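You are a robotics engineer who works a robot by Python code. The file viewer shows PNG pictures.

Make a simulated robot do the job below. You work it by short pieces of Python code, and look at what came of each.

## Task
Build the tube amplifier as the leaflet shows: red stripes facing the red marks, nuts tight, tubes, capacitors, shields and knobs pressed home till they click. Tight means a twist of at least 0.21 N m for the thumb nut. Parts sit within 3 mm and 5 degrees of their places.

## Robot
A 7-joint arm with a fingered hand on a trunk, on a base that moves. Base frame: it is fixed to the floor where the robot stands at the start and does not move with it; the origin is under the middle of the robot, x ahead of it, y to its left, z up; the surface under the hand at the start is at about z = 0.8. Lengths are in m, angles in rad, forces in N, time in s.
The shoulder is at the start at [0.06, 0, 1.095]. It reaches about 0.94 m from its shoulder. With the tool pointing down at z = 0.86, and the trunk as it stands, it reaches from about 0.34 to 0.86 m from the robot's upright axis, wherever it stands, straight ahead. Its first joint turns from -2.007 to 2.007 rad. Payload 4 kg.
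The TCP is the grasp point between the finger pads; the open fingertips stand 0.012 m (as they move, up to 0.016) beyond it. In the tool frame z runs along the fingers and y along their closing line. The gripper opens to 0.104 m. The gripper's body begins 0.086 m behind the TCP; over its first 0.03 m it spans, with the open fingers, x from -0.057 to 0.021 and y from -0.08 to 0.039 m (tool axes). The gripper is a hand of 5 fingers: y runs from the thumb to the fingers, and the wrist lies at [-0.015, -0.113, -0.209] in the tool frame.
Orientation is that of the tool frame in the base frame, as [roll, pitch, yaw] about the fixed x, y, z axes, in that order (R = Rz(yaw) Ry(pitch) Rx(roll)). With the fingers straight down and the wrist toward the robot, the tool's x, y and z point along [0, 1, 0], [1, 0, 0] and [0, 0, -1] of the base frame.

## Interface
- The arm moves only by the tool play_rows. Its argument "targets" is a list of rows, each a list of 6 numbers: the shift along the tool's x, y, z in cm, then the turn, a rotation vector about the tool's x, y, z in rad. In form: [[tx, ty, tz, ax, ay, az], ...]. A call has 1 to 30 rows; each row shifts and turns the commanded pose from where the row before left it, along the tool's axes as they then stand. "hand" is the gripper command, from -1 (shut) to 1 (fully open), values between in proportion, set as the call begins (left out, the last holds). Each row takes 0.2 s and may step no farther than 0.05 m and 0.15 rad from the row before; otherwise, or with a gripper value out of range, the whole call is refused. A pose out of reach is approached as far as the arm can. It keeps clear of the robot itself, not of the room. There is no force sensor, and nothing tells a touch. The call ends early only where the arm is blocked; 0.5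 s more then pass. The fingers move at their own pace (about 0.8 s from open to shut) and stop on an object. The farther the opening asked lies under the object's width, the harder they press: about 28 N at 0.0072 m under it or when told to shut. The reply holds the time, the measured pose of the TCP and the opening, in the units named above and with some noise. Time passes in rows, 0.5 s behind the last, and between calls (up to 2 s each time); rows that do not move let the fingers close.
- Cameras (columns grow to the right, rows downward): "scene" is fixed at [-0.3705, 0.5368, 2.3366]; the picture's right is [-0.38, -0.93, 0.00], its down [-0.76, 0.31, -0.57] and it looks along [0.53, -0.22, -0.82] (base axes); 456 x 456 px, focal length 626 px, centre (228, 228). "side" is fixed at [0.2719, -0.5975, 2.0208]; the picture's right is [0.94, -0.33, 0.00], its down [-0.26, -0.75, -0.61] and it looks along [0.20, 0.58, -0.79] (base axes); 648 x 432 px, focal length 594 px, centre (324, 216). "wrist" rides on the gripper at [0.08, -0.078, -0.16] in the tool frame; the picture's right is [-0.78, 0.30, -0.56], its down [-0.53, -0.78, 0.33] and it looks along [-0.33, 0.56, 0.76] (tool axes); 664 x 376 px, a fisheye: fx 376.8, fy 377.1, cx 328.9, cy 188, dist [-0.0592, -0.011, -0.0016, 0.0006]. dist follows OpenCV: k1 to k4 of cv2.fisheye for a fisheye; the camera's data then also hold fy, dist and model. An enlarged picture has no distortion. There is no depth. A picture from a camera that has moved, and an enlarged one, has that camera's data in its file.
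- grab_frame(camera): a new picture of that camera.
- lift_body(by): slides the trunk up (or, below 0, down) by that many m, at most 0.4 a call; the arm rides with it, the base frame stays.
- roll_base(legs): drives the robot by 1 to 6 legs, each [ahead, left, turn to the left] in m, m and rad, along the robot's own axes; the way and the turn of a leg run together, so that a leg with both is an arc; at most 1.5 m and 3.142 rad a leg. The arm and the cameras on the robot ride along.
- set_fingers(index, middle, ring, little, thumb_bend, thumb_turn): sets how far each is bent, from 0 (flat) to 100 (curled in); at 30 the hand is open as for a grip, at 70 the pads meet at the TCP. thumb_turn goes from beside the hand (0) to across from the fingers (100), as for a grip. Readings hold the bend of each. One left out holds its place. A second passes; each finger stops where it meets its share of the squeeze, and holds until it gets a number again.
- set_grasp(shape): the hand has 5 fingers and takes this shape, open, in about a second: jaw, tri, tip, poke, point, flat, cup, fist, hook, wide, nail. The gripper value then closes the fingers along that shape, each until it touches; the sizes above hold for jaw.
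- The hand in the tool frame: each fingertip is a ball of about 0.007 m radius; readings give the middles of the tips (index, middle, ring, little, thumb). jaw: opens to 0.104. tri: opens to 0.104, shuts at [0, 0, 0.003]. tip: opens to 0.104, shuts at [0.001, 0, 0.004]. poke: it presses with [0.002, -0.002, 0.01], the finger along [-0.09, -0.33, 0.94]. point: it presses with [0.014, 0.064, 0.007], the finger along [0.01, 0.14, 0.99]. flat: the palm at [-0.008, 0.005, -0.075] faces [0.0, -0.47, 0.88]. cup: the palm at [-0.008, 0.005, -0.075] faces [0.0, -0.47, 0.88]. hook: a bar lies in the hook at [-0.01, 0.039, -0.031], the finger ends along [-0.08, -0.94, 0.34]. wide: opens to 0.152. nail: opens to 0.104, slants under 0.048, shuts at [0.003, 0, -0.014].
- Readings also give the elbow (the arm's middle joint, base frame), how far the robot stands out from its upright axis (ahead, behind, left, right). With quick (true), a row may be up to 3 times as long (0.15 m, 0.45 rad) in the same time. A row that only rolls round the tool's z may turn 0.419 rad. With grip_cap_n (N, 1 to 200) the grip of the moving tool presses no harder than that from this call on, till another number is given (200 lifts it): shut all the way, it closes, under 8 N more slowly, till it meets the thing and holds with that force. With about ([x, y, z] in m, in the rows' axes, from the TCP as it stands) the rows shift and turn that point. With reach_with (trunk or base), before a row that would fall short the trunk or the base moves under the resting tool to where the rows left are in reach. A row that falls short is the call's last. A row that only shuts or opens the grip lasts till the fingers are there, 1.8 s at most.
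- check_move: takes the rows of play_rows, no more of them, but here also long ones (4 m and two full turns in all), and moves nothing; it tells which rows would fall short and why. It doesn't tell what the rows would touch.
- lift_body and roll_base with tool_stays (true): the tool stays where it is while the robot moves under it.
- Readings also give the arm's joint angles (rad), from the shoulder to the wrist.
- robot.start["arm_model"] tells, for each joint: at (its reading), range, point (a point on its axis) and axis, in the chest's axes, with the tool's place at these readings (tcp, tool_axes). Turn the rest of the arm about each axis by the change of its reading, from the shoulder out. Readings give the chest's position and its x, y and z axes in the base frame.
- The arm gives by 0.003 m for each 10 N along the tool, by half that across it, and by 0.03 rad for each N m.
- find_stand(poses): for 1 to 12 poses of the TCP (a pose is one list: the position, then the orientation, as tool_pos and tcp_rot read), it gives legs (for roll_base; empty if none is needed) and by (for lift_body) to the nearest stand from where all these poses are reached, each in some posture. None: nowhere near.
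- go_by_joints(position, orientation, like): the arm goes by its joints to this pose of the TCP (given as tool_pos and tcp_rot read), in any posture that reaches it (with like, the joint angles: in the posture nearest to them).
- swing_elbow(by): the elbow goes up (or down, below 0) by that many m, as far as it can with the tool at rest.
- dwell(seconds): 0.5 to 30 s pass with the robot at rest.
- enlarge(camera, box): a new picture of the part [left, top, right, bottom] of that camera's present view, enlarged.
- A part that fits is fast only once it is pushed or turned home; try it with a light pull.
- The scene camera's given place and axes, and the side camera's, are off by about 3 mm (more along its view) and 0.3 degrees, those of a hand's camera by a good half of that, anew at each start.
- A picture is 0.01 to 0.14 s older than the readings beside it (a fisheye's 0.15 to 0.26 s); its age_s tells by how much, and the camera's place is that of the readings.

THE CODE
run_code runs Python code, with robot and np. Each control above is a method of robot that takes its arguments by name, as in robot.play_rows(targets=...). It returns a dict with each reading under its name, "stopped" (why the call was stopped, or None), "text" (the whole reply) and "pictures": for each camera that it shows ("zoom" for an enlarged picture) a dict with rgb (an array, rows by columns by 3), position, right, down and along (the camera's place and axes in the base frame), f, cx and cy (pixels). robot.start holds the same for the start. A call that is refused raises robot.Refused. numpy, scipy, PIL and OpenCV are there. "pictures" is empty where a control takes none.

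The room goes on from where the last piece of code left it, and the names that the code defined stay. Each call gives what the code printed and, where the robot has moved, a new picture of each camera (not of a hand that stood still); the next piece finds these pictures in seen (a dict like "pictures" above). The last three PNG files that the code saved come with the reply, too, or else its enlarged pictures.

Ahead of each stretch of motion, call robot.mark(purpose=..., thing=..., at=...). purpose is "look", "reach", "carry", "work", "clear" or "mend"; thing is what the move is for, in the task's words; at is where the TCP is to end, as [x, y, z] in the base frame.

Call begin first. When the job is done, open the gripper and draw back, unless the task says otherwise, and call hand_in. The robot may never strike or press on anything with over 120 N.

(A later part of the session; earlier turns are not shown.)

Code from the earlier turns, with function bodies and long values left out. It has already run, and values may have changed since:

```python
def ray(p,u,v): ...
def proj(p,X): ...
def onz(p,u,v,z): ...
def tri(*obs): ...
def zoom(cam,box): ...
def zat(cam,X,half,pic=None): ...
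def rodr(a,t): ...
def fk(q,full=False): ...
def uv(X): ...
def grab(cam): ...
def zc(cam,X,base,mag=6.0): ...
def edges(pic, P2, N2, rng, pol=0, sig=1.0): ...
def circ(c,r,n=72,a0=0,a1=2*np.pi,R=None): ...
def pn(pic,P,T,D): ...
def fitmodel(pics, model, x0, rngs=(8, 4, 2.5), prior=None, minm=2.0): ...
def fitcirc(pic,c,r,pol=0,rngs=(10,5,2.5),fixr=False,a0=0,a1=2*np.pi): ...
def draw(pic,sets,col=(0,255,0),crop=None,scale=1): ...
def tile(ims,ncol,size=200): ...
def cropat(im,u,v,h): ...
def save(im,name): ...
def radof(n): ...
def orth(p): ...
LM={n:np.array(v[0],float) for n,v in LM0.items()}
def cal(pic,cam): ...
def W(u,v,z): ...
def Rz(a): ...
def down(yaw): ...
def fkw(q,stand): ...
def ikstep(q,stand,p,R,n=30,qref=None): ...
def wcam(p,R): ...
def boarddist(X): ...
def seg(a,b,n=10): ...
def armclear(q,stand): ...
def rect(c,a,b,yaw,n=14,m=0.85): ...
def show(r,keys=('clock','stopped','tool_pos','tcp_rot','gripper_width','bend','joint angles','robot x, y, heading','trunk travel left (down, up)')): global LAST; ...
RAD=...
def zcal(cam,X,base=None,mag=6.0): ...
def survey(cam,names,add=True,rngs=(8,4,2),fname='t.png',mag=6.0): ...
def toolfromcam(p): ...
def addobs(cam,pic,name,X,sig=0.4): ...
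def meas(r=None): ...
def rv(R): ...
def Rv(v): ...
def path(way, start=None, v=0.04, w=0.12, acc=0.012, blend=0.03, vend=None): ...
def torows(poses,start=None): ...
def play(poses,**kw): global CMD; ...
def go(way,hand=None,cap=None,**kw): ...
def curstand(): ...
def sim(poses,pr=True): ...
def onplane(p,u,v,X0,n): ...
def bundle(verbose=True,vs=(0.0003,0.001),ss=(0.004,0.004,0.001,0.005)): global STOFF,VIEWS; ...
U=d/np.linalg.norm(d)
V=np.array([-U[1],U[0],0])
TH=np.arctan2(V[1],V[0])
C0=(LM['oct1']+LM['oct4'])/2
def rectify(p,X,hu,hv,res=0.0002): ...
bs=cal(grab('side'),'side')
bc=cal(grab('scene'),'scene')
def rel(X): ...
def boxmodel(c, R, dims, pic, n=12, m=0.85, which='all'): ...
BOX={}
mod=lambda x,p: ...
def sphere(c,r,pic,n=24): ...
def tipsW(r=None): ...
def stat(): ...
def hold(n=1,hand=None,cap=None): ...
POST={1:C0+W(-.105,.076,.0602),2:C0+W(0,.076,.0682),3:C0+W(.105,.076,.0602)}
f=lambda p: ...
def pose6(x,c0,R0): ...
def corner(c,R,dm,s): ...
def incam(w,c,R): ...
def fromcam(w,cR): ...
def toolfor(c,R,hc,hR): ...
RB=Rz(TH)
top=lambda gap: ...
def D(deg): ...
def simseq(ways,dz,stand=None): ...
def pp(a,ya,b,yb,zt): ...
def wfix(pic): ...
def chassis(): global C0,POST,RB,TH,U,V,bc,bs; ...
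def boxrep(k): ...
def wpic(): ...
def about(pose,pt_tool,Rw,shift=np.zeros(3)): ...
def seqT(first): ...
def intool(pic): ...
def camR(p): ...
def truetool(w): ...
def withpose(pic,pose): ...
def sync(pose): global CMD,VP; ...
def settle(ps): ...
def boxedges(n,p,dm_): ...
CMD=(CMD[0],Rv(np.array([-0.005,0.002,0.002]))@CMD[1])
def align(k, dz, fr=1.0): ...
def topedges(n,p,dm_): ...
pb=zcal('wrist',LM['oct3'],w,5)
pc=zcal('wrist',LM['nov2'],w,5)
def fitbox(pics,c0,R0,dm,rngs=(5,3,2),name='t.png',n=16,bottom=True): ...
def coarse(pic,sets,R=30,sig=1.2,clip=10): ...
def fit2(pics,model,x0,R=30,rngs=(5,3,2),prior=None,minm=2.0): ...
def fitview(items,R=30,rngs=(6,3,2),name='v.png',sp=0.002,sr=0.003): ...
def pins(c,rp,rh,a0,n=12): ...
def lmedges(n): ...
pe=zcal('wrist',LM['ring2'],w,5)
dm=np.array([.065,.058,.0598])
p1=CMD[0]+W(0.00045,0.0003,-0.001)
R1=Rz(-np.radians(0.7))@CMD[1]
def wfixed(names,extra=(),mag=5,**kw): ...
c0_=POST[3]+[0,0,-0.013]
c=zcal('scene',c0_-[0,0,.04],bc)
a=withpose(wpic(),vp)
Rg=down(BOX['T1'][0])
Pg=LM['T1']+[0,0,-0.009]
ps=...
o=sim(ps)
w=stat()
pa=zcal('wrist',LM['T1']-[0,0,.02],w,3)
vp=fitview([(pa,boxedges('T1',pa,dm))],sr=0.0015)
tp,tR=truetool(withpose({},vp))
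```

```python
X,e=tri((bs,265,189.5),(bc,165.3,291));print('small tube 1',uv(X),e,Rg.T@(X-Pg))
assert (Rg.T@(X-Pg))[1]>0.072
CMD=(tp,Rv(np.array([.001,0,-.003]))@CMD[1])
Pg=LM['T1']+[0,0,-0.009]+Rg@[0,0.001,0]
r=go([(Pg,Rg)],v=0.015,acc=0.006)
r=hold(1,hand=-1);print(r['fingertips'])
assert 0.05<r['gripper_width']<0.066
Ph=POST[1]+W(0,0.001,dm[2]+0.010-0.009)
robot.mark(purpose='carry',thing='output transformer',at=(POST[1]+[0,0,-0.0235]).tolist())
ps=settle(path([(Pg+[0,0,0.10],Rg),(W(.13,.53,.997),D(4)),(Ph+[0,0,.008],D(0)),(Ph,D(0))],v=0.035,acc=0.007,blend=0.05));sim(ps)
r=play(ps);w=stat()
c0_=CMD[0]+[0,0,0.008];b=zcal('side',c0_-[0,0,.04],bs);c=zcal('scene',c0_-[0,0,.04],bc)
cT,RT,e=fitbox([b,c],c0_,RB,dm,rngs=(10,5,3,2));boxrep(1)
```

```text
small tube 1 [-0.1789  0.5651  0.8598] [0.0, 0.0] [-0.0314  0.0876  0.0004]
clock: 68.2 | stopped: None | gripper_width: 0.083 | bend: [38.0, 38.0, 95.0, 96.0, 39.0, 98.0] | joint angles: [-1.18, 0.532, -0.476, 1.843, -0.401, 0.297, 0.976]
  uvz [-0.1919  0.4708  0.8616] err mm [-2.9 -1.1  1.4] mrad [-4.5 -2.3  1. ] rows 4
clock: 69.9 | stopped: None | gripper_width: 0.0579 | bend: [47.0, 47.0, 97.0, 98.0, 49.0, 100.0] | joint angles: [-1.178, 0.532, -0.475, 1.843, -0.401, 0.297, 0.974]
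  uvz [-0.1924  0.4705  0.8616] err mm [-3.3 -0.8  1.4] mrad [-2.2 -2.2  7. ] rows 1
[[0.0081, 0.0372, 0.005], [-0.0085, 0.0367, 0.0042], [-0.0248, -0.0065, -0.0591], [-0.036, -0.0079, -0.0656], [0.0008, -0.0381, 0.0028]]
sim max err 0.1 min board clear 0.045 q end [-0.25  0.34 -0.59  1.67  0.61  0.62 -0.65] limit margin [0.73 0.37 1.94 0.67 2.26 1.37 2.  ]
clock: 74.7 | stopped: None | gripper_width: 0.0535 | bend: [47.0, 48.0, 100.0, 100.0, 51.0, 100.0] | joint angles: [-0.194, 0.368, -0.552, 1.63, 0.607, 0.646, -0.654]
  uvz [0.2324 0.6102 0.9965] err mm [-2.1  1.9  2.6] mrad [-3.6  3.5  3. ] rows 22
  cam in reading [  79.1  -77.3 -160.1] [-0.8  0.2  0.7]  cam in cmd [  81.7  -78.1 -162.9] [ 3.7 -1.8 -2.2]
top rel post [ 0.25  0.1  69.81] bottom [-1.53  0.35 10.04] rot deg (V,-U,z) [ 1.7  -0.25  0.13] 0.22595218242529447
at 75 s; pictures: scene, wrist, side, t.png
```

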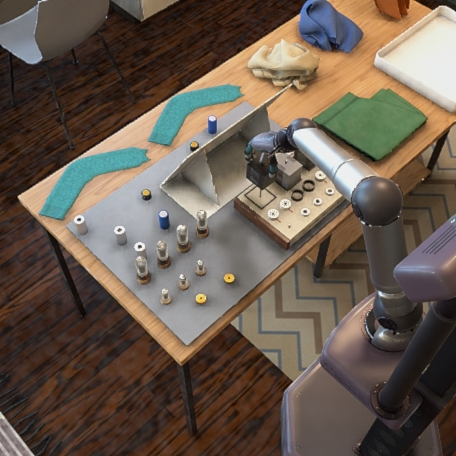

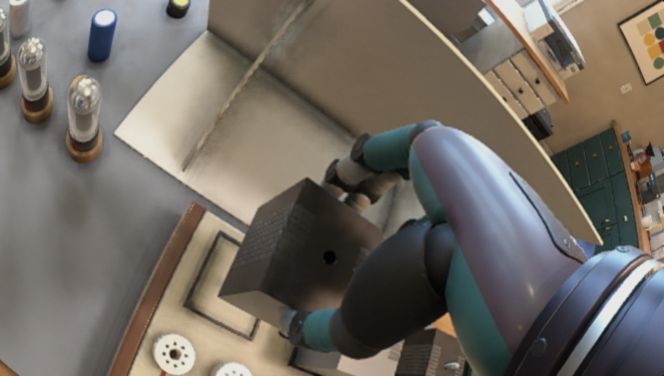

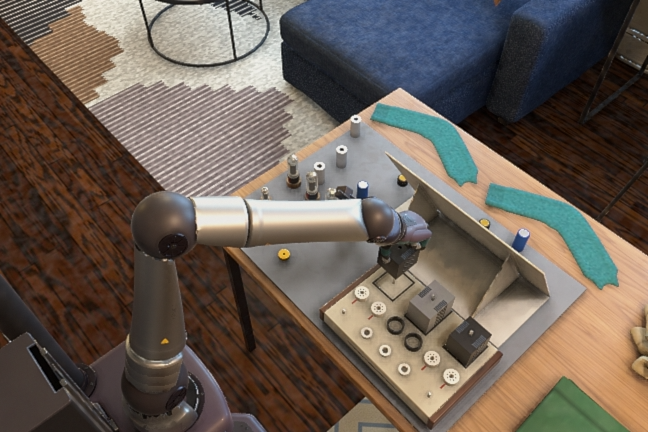

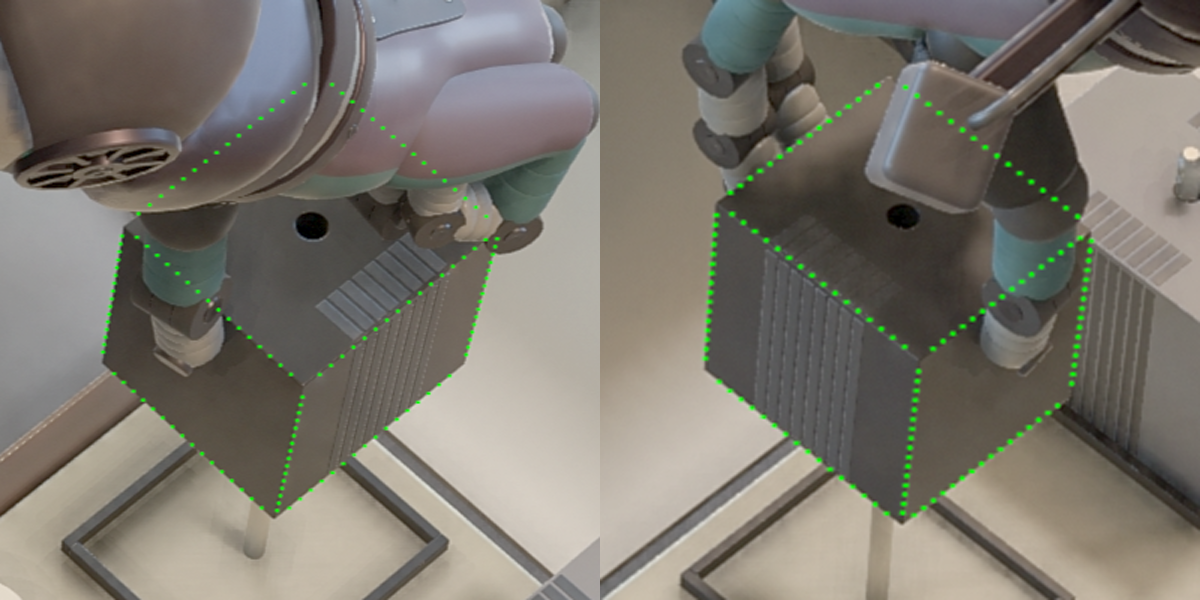

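```python
tgt=about(CMD,[0,-.001,.004],rodr(V,-np.radians(2.6))@rodr(U,-np.radians(0.2))@Rz(-0.002),W(0.0005,-0.0002,-0.004));p1,R1=tgt
r=play(settle(path([(p1,R1,0.005),(p1+[0,0,-0.012],R1,0.004),(p1+W(-0.0002,0,-0.0725),R1,0.014)],acc=0.005,blend=0.002)))
vp,w=wfixed(['oct1'],[])
c0_=POST[1]+[0,0,-0.007];b=zcal('side',c0_-[0,0,.04],bs);c=zcal('scene',c0_-[0,0,.04],bc)
cT,RT,e=fitbox([b,c],c0_,RB,dm,rngs=(6,3,2),bottom=False);boxrep(1)
cT,RT,e=fitbox([b,c,withpose(wpic(),vp)],cT,RT,dm,rngs=(6,3,2),bottom=False);boxrep(1)
```

```text
clock: 78.3 | stopped: None | gripper_width: 0.0522 | bend: [47.0, 47.0, 100.0, 100.0, 53.0, 100.0] | joint angles: [-0.115, 0.452, -0.422, 1.745, 0.705, 0.431, -0.792]
  uvz [0.2344 0.608  0.9186] err mm [-3.3 -0.6  1.2] mrad [-0.7  5.3  4.7] rows 14
  view fix mm [1.8 0.4 0.8] mrad [ 0.  -0.2  0.2] res 0.72
  true tool uvz [0.2339 0.6111 0.9194] vs cmd [-1.1 -0.1  1.9] mrad [1.3 3.4 7. ]
top rel post [-0.52 -1.27 -7.  ] bottom [  0.27  -0.71 -66.79] rot deg (V,-U,z) [-0.76 -0.53  0.96] 0.2519241694572905
top rel post [-0.5  -0.87 -5.5 ] bottom [  0.02  -0.74 -65.3 ] rot deg (V,-U,z) [-0.49 -0.11  0.89] 0.33665580404717094
at 78 s; pictures: scene, wrist, side, v.png, t.png
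```

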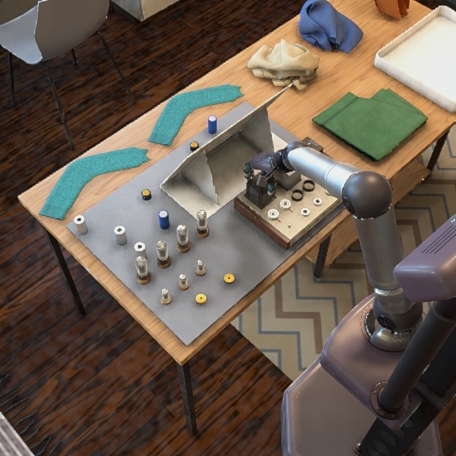

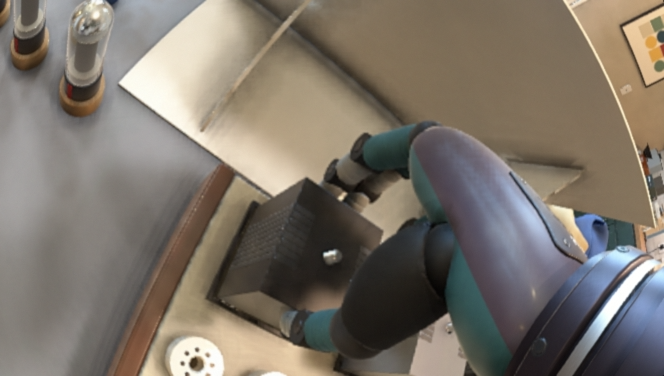

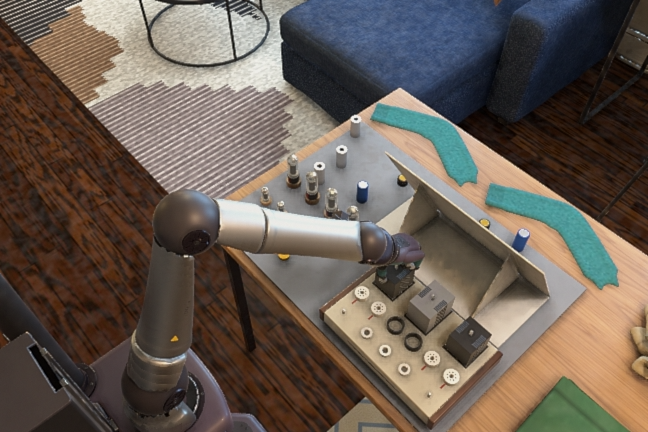

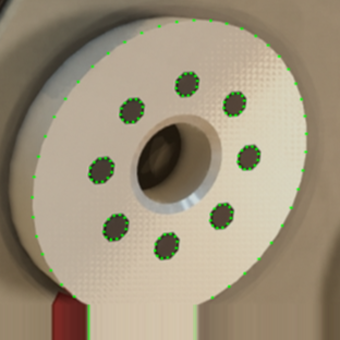

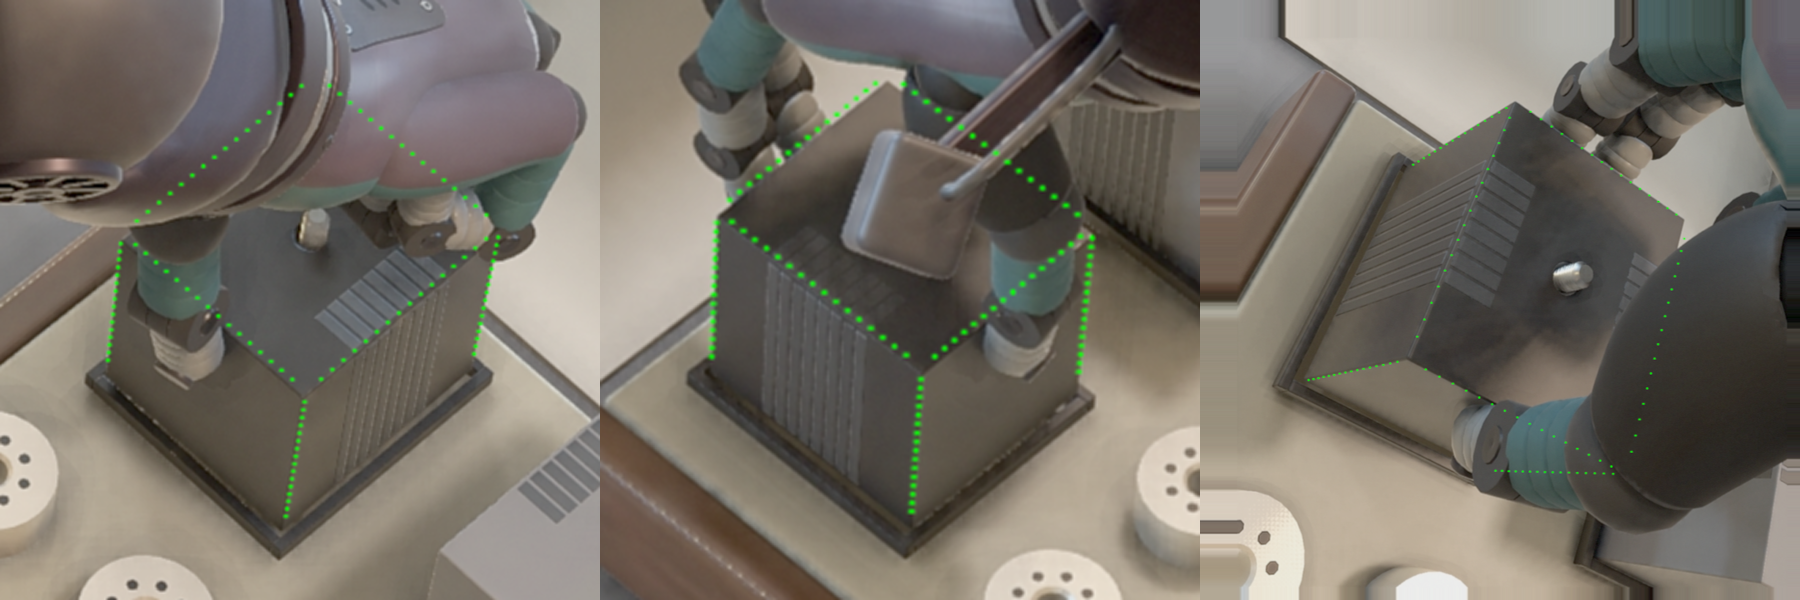

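```python
p1=CMD[0]+W(0.0,0.0009,-0.0005);R1=Rz(-np.radians(0.8))@CMD[1]
r=play([(p1,R1),(p1+[0,0,-.0015],R1),(p1+[0,0,-.003],R1),(p1+[0,0,-.005],R1),(p1+[0,0,-.007],R1),(p1+[0,0,-.0082],R1),(p1+[0,0,-.0082],R1)])
c0_=POST[1]+[0,0,-0.013];b=zcal('side',c0_-[0,0,.04],bs);c=zcal('scene',c0_-[0,0,.04],bc)
cT,RT,e=fitbox([b,c],c0_,RB,dm,rngs=(6,3,2),bottom=False);boxrep(1)
```

```text
clock: 79.9 | stopped: None | gripper_width: 0.0522 | bend: [48.0, 48.0, 100.0, 100.0, 54.0, 100.0] | joint angles: [-0.117, 0.463, -0.422, 1.744, 0.707, 0.414, -0.777]
  uvz [0.2335 0.6107 0.9155] err mm [-1.9  1.   6.8] mrad [-0.6 -0.   1.9] rows 7
top rel post [-0.86  0.2  -9.79] bottom [  0.81   0.31 -69.56] rot deg (V,-U,z) [-1.61 -0.11 -0.26] 0.22769408473277103
at 80 s; pictures: scene, wrist, side, t.png
```

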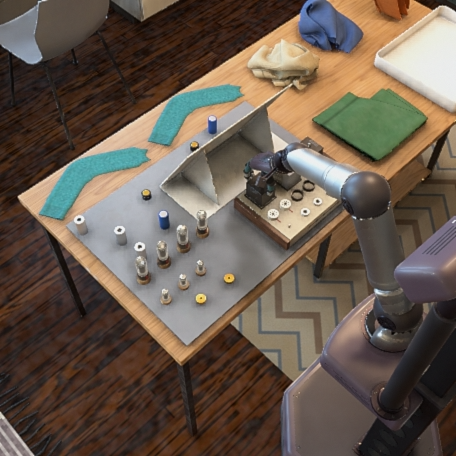

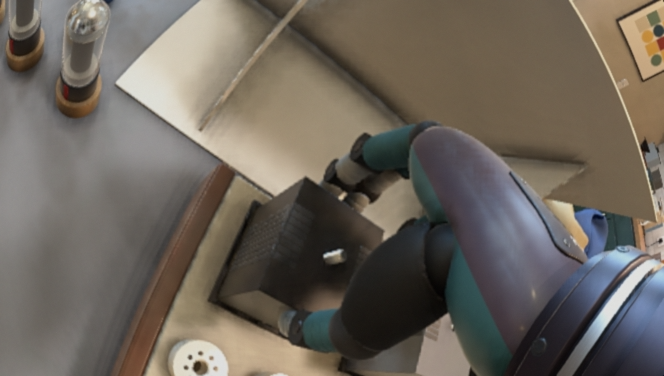

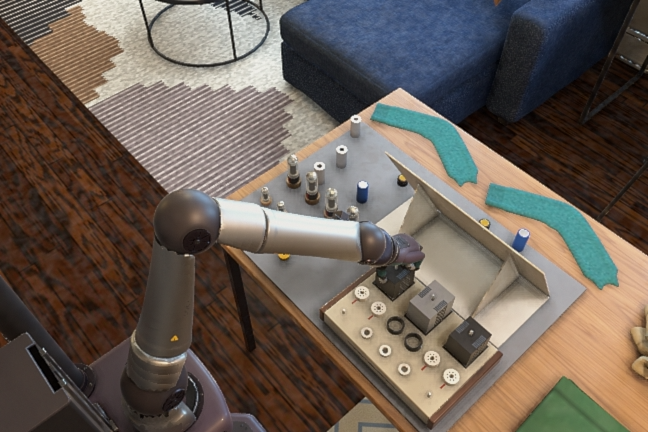

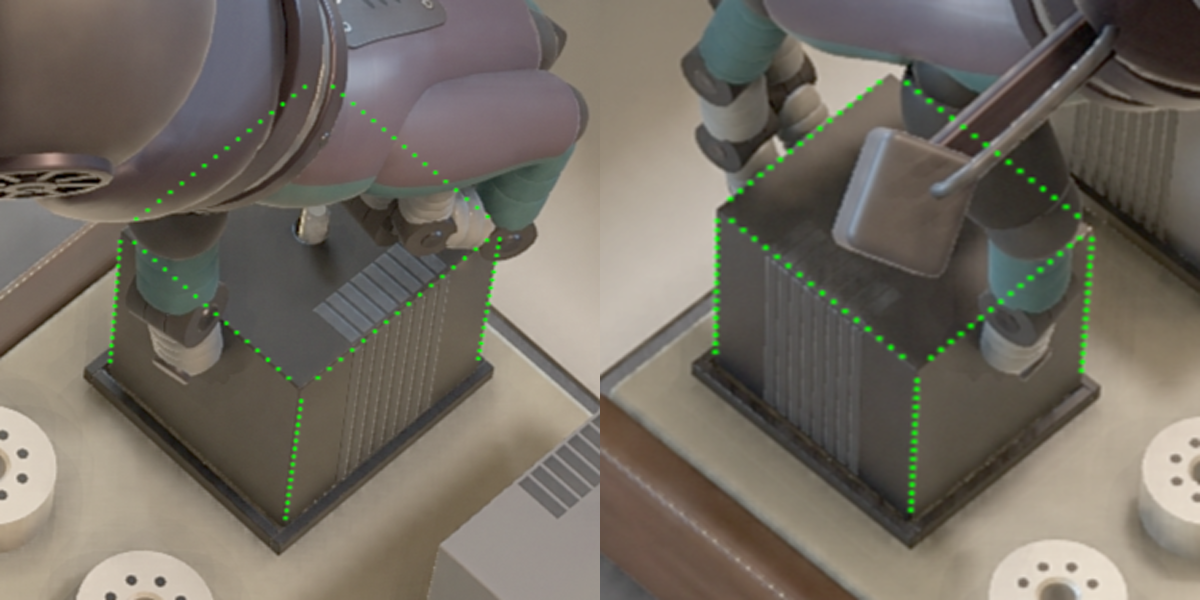

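```python
robot.mark(purpose='mend',thing='output transformer',at=CMD[0].tolist())
p0,R1=CMD
ps=[(p0+W(u_,0,z_),R1) for u_,z_ in [(-.001,.0015),(-.0025,.003),(-.0038,.0038),(-.004,.0044),(-.004,.0047),(-.004,.0040),(-.003,.0025),(-.001,.0008),(0.0003,0),(0.0003,0)]]
r=play(ps)
c0_=POST[1]+[0,0,-0.013];b=zcal('side',c0_-[0,0,.04],bs);c=zcal('scene',c0_-[0,0,.04],bc)
cT,RT,e=fitbox([b,c],c0_,RB,dm,rngs=(6,3,2),bottom=False);boxrep(1)
```

```text
clock: 82.0 | stopped: None | gripper_width: 0.0522 | bend: [48.0, 48.0, 100.0, 100.0, 55.0, 100.0] | joint angles: [-0.115, 0.463, -0.419, 1.744, 0.705, 0.414, -0.775]
  uvz [0.2329 0.6107 0.9153] err mm [-2.2  1.7  6.6] mrad [ 0.1 -1.9  5. ] rows 10
top rel post [-0.93  0.21 -9.79] bottom [  0.83   0.3  -69.56] rot deg (V,-U,z) [-1.68 -0.08 -0.21] 0.2254140786827886
at 82 s; pictures: scene, wrist, side, t.png
```

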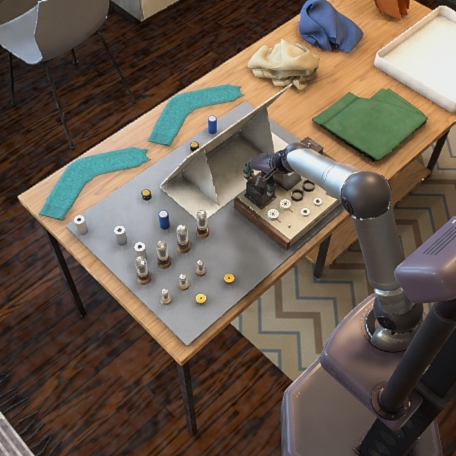

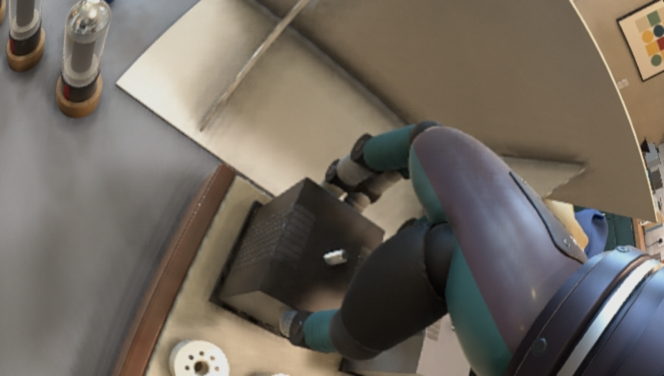

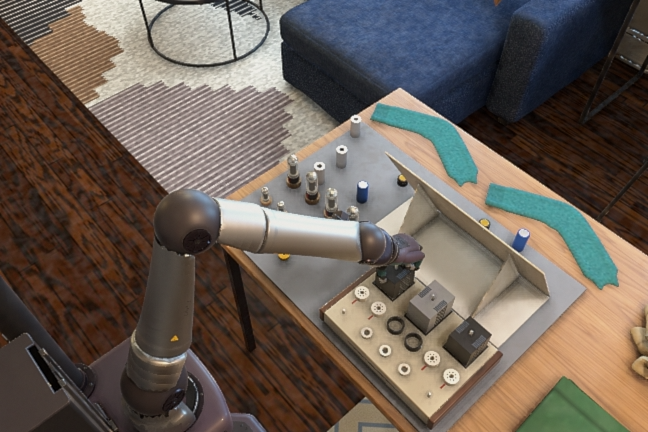

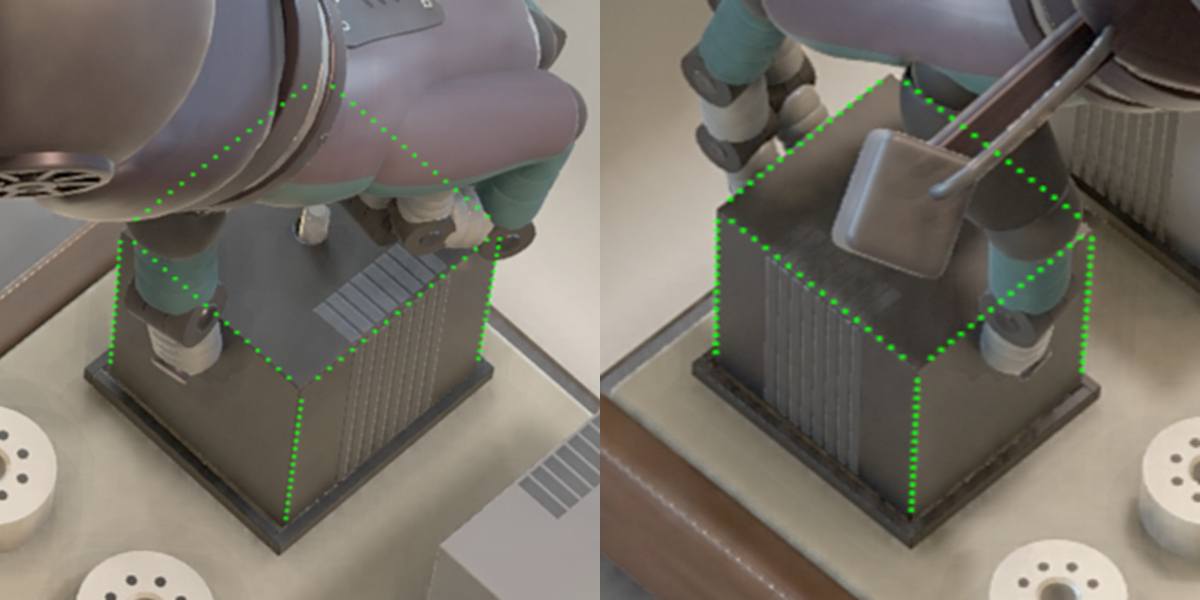

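```python
tgt=about(CMD,[0,-.001,.004],rodr(V,np.radians(1.5)),W(0.0,0,0.0078))
ps=settle(path([(CMD[0]+[0,0,0.006],CMD[1],0.004),(*tgt,0.006)],acc=0.005,blend=0.002));r=play(ps)
c0_=POST[1]+[0,0,-0.008];b=zcal('side',c0_-[0,0,.04],bs);c=zcal('scene',c0_-[0,0,.04],bc)
cT,RT,e=fitbox([b,c],c0_,RB,dm,rngs=(6,3,2),bottom=False);boxrep(1)
save(np.hstack([(255*(zoom('wrist',bx)['rgb']/255.)**0.6).astype(np.uint8) for bx in([190,250,300,360],[280,200,390,310])]),'a.png')
```

```text
clock: 83.3 | stopped: None | gripper_width: 0.0521 | bend: [48.0, 48.0, 100.0, 100.0, 55.0, 99.0] | joint angles: [-0.098, 0.454, -0.408, 1.744, 0.719, 0.431, -0.784]
  uvz [0.2344 0.61   0.9168] err mm [-2.4  0.2  0.3] mrad [-4.4 -1.9 -1.1] rows 5
top rel post [ 0.03 -0.46 -9.  ] bottom [  0.6   -0.02 -68.8 ] rot deg (V,-U,z) [-0.54 -0.43 -0.89] 0.2247803342638023
at 83 s; pictures: scene, wrist, side, t.png, a.png
```

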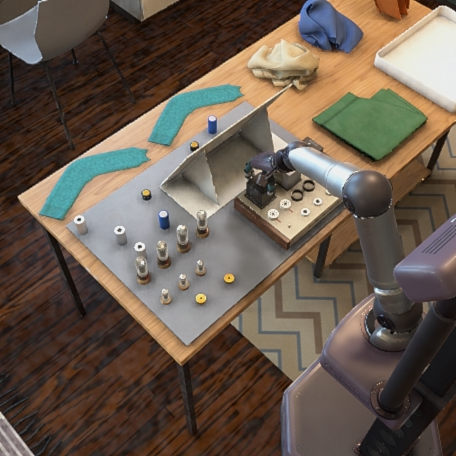

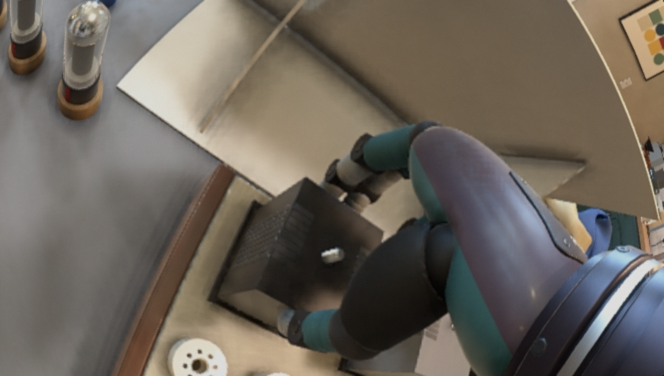

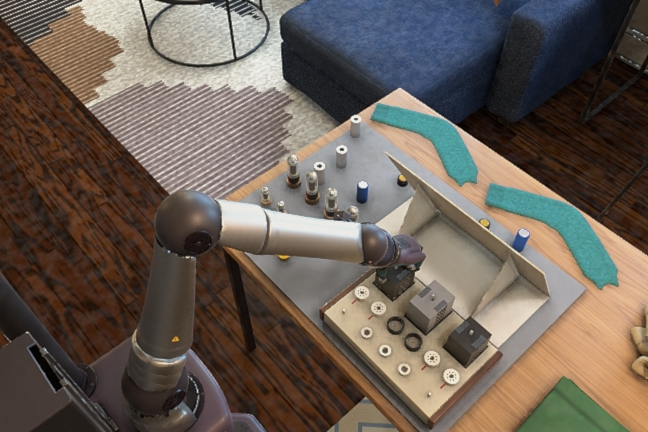

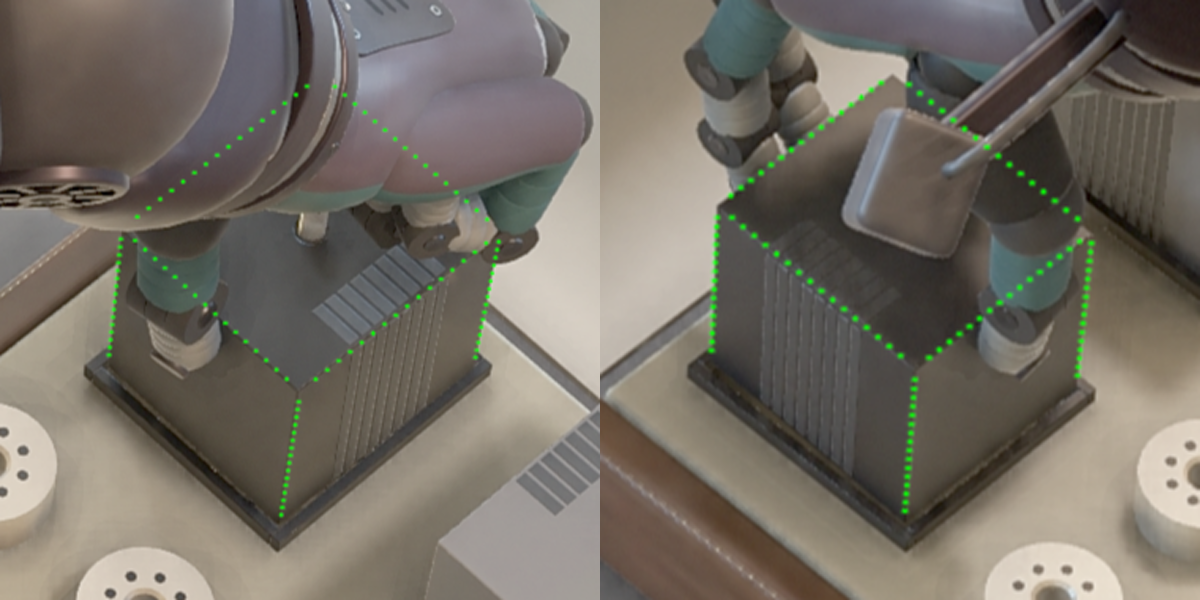

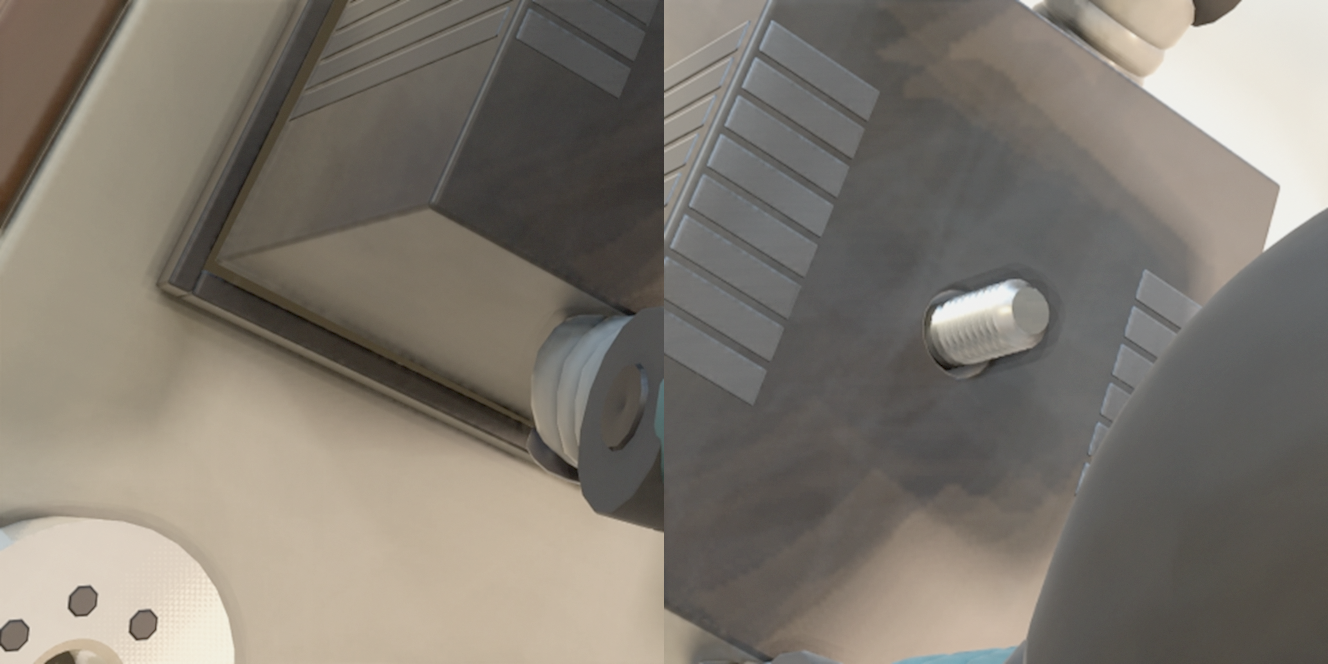

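```python
p0=CMD[0];R1=Rz(np.radians(0.65))@CMD[1];p1=p0+W(-0.0007,0.0001,0)
r=play([(p1+[0,0,z_],R1) for z_ in (.0008,.0006,-.0005,-.002,-.004,-.0062,-.0062)])
c0_=POST[1]+[0,0,-0.013];b=zcal('side',c0_-[0,0,.04],bs);c=zcal('scene',c0_-[0,0,.04],bc)
cT,RT,e=fitbox([b,c],c0_,RB,dm,rngs=(6,3,2),bottom=False);boxrep(1)
```

```text
clock: 84.7 | stopped: None | gripper_width: 0.0524 | bend: [48.0, 48.0, 100.0, 100.0, 55.0, 99.0] | joint angles: [-0.086, 0.461, -0.396, 1.738, 0.728, 0.429, -0.799]
  uvz [0.234  0.61   0.9162] err mm [-2.3 -0.1  5.9] mrad [-4.9 -3.3 -3.4] rows 7
top rel post [-0.24  0.05 -8.86] bottom [ -0.69  -0.09 -68.66] rot deg (V,-U,z) [ 0.43  0.14 -1.15] 0.1825896886360357
at 85 s; pictures: scene, wrist, side, t.png
```

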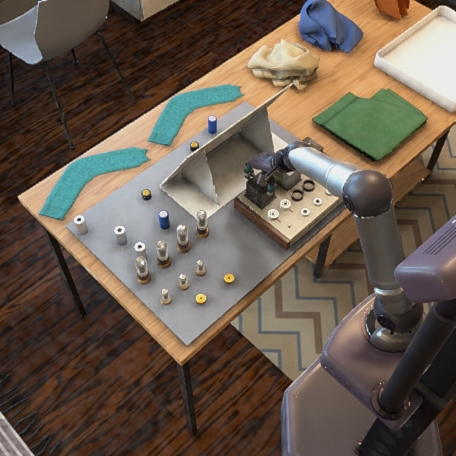

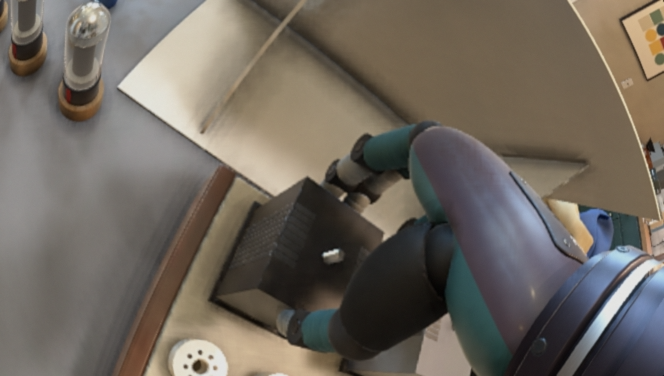

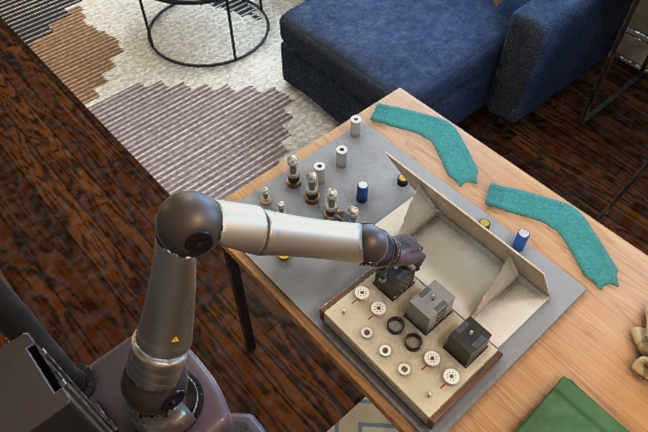

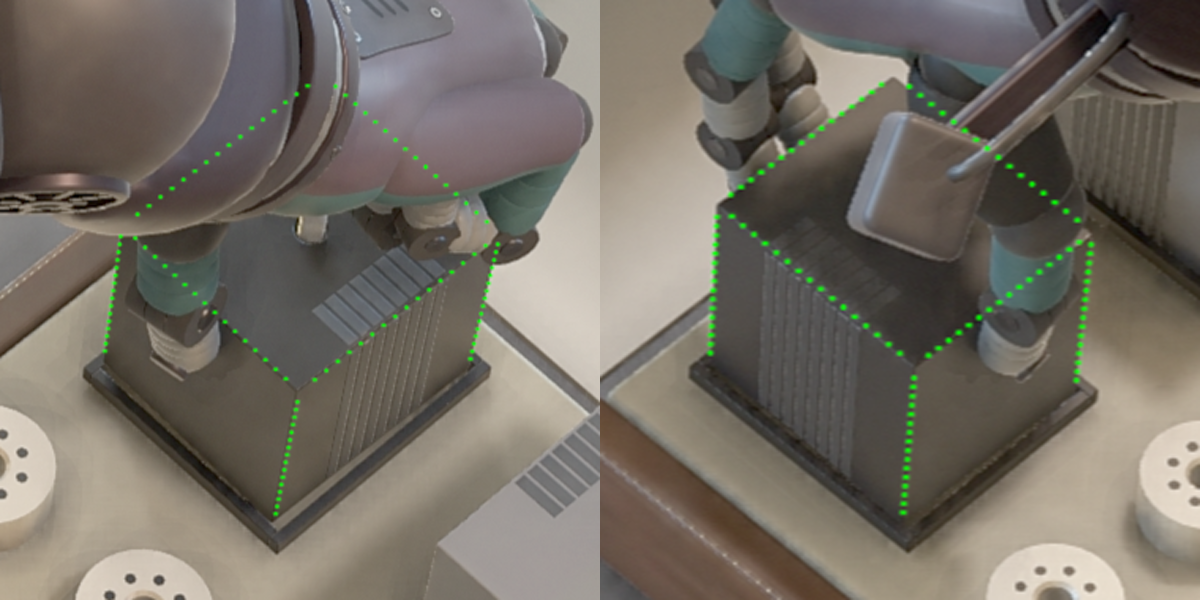

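```python
p0,R0_=CMD
ps=[(p0+W(u_,0,z_),Rz(np.radians(y_))@R0_) for u_,z_,y_ in [(.0002,.003,.3),(.0005,.0048,1.0),(.0006,.0052,1.8),(.0006,.005,2.4),(.0005,.0046,1.6),(.0004,.0042,0.8),(.0004,.003,1.3),(.0004,.001,1.1),(.0004,.0002,1.1),(.0004,.0002,1.1)]]
r=play(ps)
c0_=POST[1]+[0,0,-0.013];b=zcal('side',c0_-[0,0,.04],bs);c=zcal('scene',c0_-[0,0,.04],bc)
cT,RT,e=fitbox([b,c],c0_,RB,dm,rngs=(6,3,2),bottom=False);boxrep(1)
```

```text
clock: 86.8 | stopped: None | gripper_width: 0.0514 | bend: [48.0, 48.0, 100.0, 100.0, 55.0, 100.0] | joint angles: [-0.058, 0.459, -0.37, 1.738, 0.742, 0.435, -0.838]
  uvz [0.2331 0.6103 0.9164] err mm [-2.5  1.2  5.9] mrad [-3.6 -3.9 -1.6] rows 10
top rel post [ 1.07  0.16 -9.99] bottom [ -1.19   0.02 -69.75] rot deg (V,-U,z) [2.17 0.11 1.29] 0.2403326577932169
at 87 s; pictures: scene, wrist, side, t.png
```

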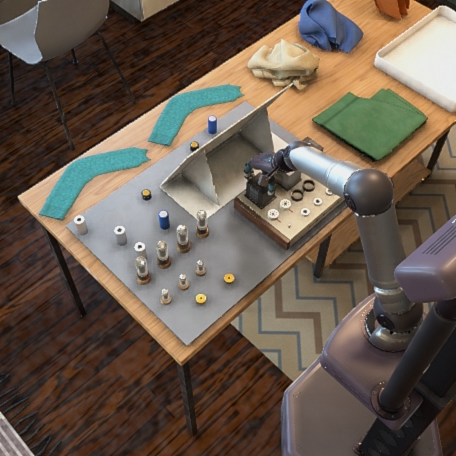

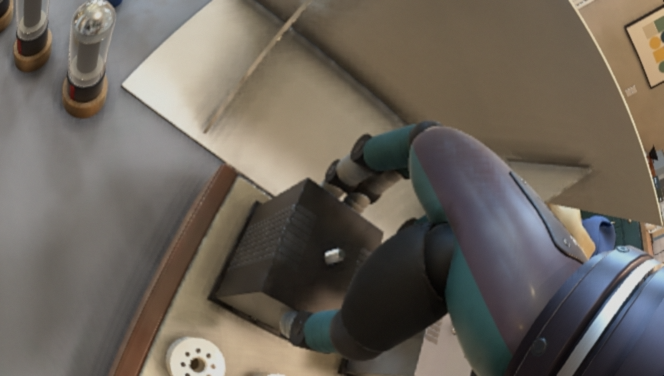

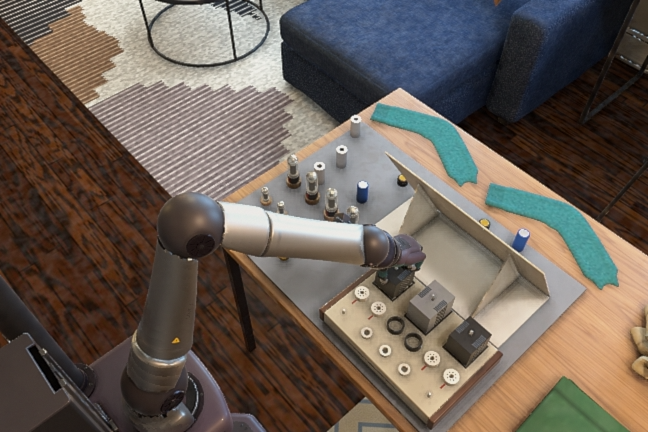

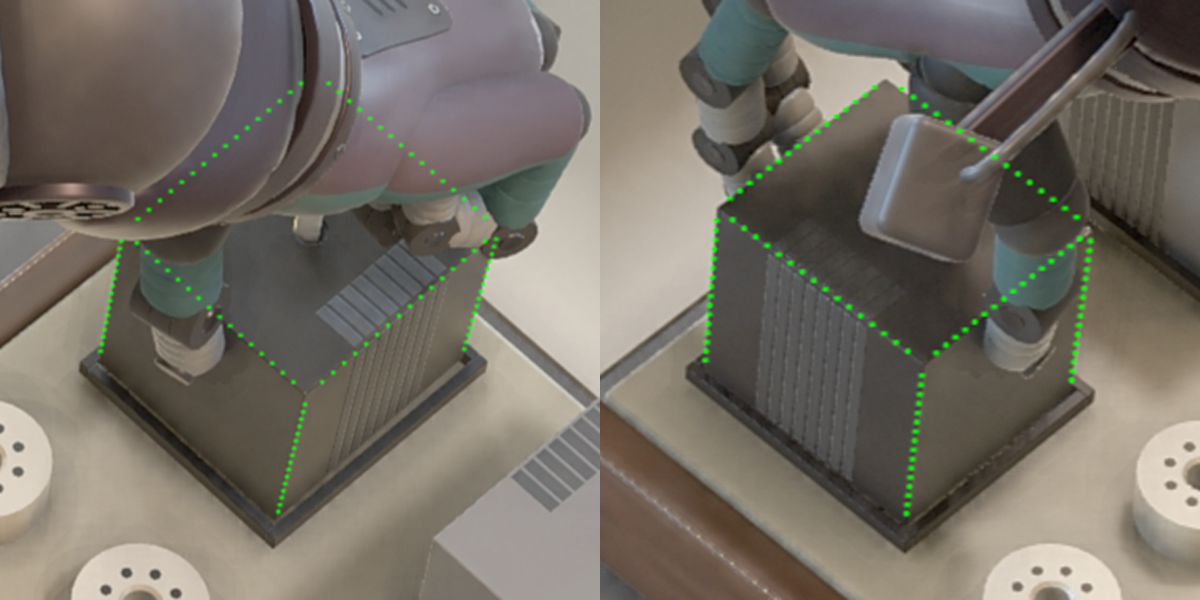

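```python
p0,R0_=CMD
ps=[(p0+W(u_,0,z_),Rz(np.radians(y_))@R0_) for u_,z_,y_ in [(.0005,.003,-.3),(.001,.0052,-.8),(.002,.0058,-1.0),(.003,.0058,-1.0),(.0038,.0056,-1.0),(.0038,.0056,-1.0)]]
r=play(ps)
c0_=POST[1]+[0,0,-0.010];b=zcal('side',c0_-[0,0,.04],bs);c=zcal('scene',c0_-[0,0,.04],bc)
cT,RT,e=fitbox([b,c],c0_,RB,dm,rngs=(6,3,2),bottom=False);boxrep(1)
```

```text
clock: 88.1 | stopped: None | gripper_width: 0.0514 | bend: [48.0, 48.0, 100.0, 100.0, 55.0, 99.0] | joint angles: [-0.063, 0.456, -0.38, 1.738, 0.733, 0.438, -0.82]
  uvz [0.2352 0.6096 0.916 ] err mm [-3.9  2.5 -0.1] mrad [-2.   0.   4.8] rows 6
top rel post [ 1.12 -0.65 -9.58] bottom [  0.21  -0.26 -69.37] rot deg (V,-U,z) [ 0.88 -0.36 -0.21] 0.23772802015928657
at 88 s; pictures: scene, wrist, side, t.png
```

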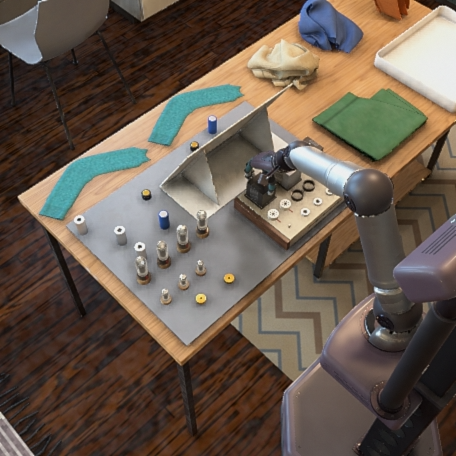

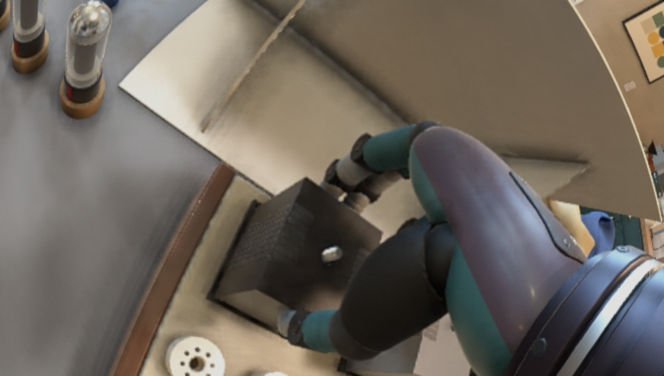

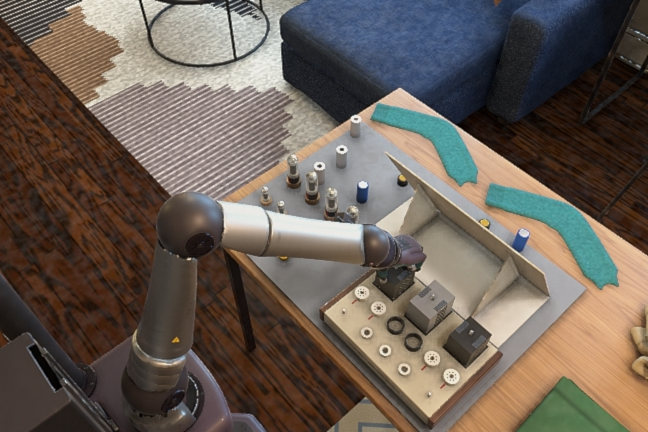

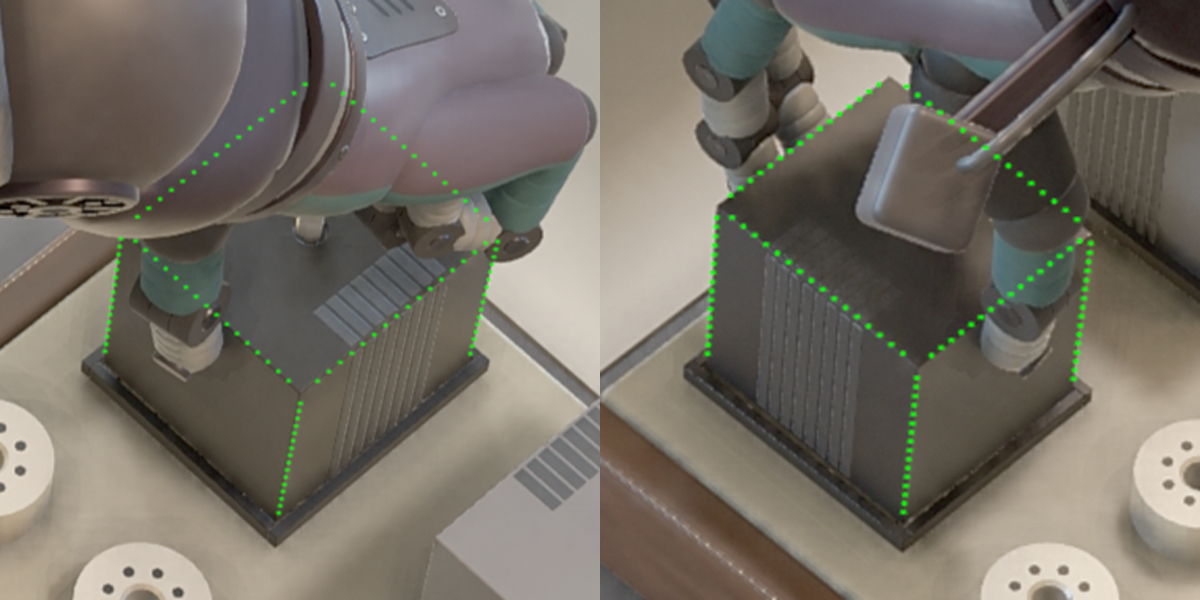

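```python
p0,R0_=CMD
r=play([(p0+W(u_,v_,z_),R0_) for u_,v_,z_ in [(0,.0003,-.001),(-.0003,.0005,-.0025),(-.0015,.0005,-.004),(-.003,.0005,-.0055),(-.003,.0005,-.0055)]])
c0_=POST[1]+[0,0,-0.013];b=zcal('side',c0_-[0,0,.04],bs);c=zcal('scene',c0_-[0,0,.04],bc)
cT,RT,e=fitbox([b,c],c0_,RB,dm,rngs=(6,3,2),bottom=False);boxrep(1)
```

```text
clock: 89.3 | stopped: None | gripper_width: 0.0511 | bend: [48.0, 48.0, 100.0, 100.0, 55.0, 100.0] | joint angles: [-0.086, 0.468, -0.407, 1.742, 0.771, 0.435, -0.848]
  uvz [0.2358 0.6105 0.9134] err mm [-2.1 -0.7  2.8] mrad [-2.5 -1.3  1.8] rows 5
top rel post [  1.22  -0.19 -13.48] bottom [  0.5   -0.09 -73.28] rot deg (V,-U,z) [ 0.68 -0.1   0.11] 0.23108895357586628
at 89 s; pictures: scene, wrist, side, t.png
```

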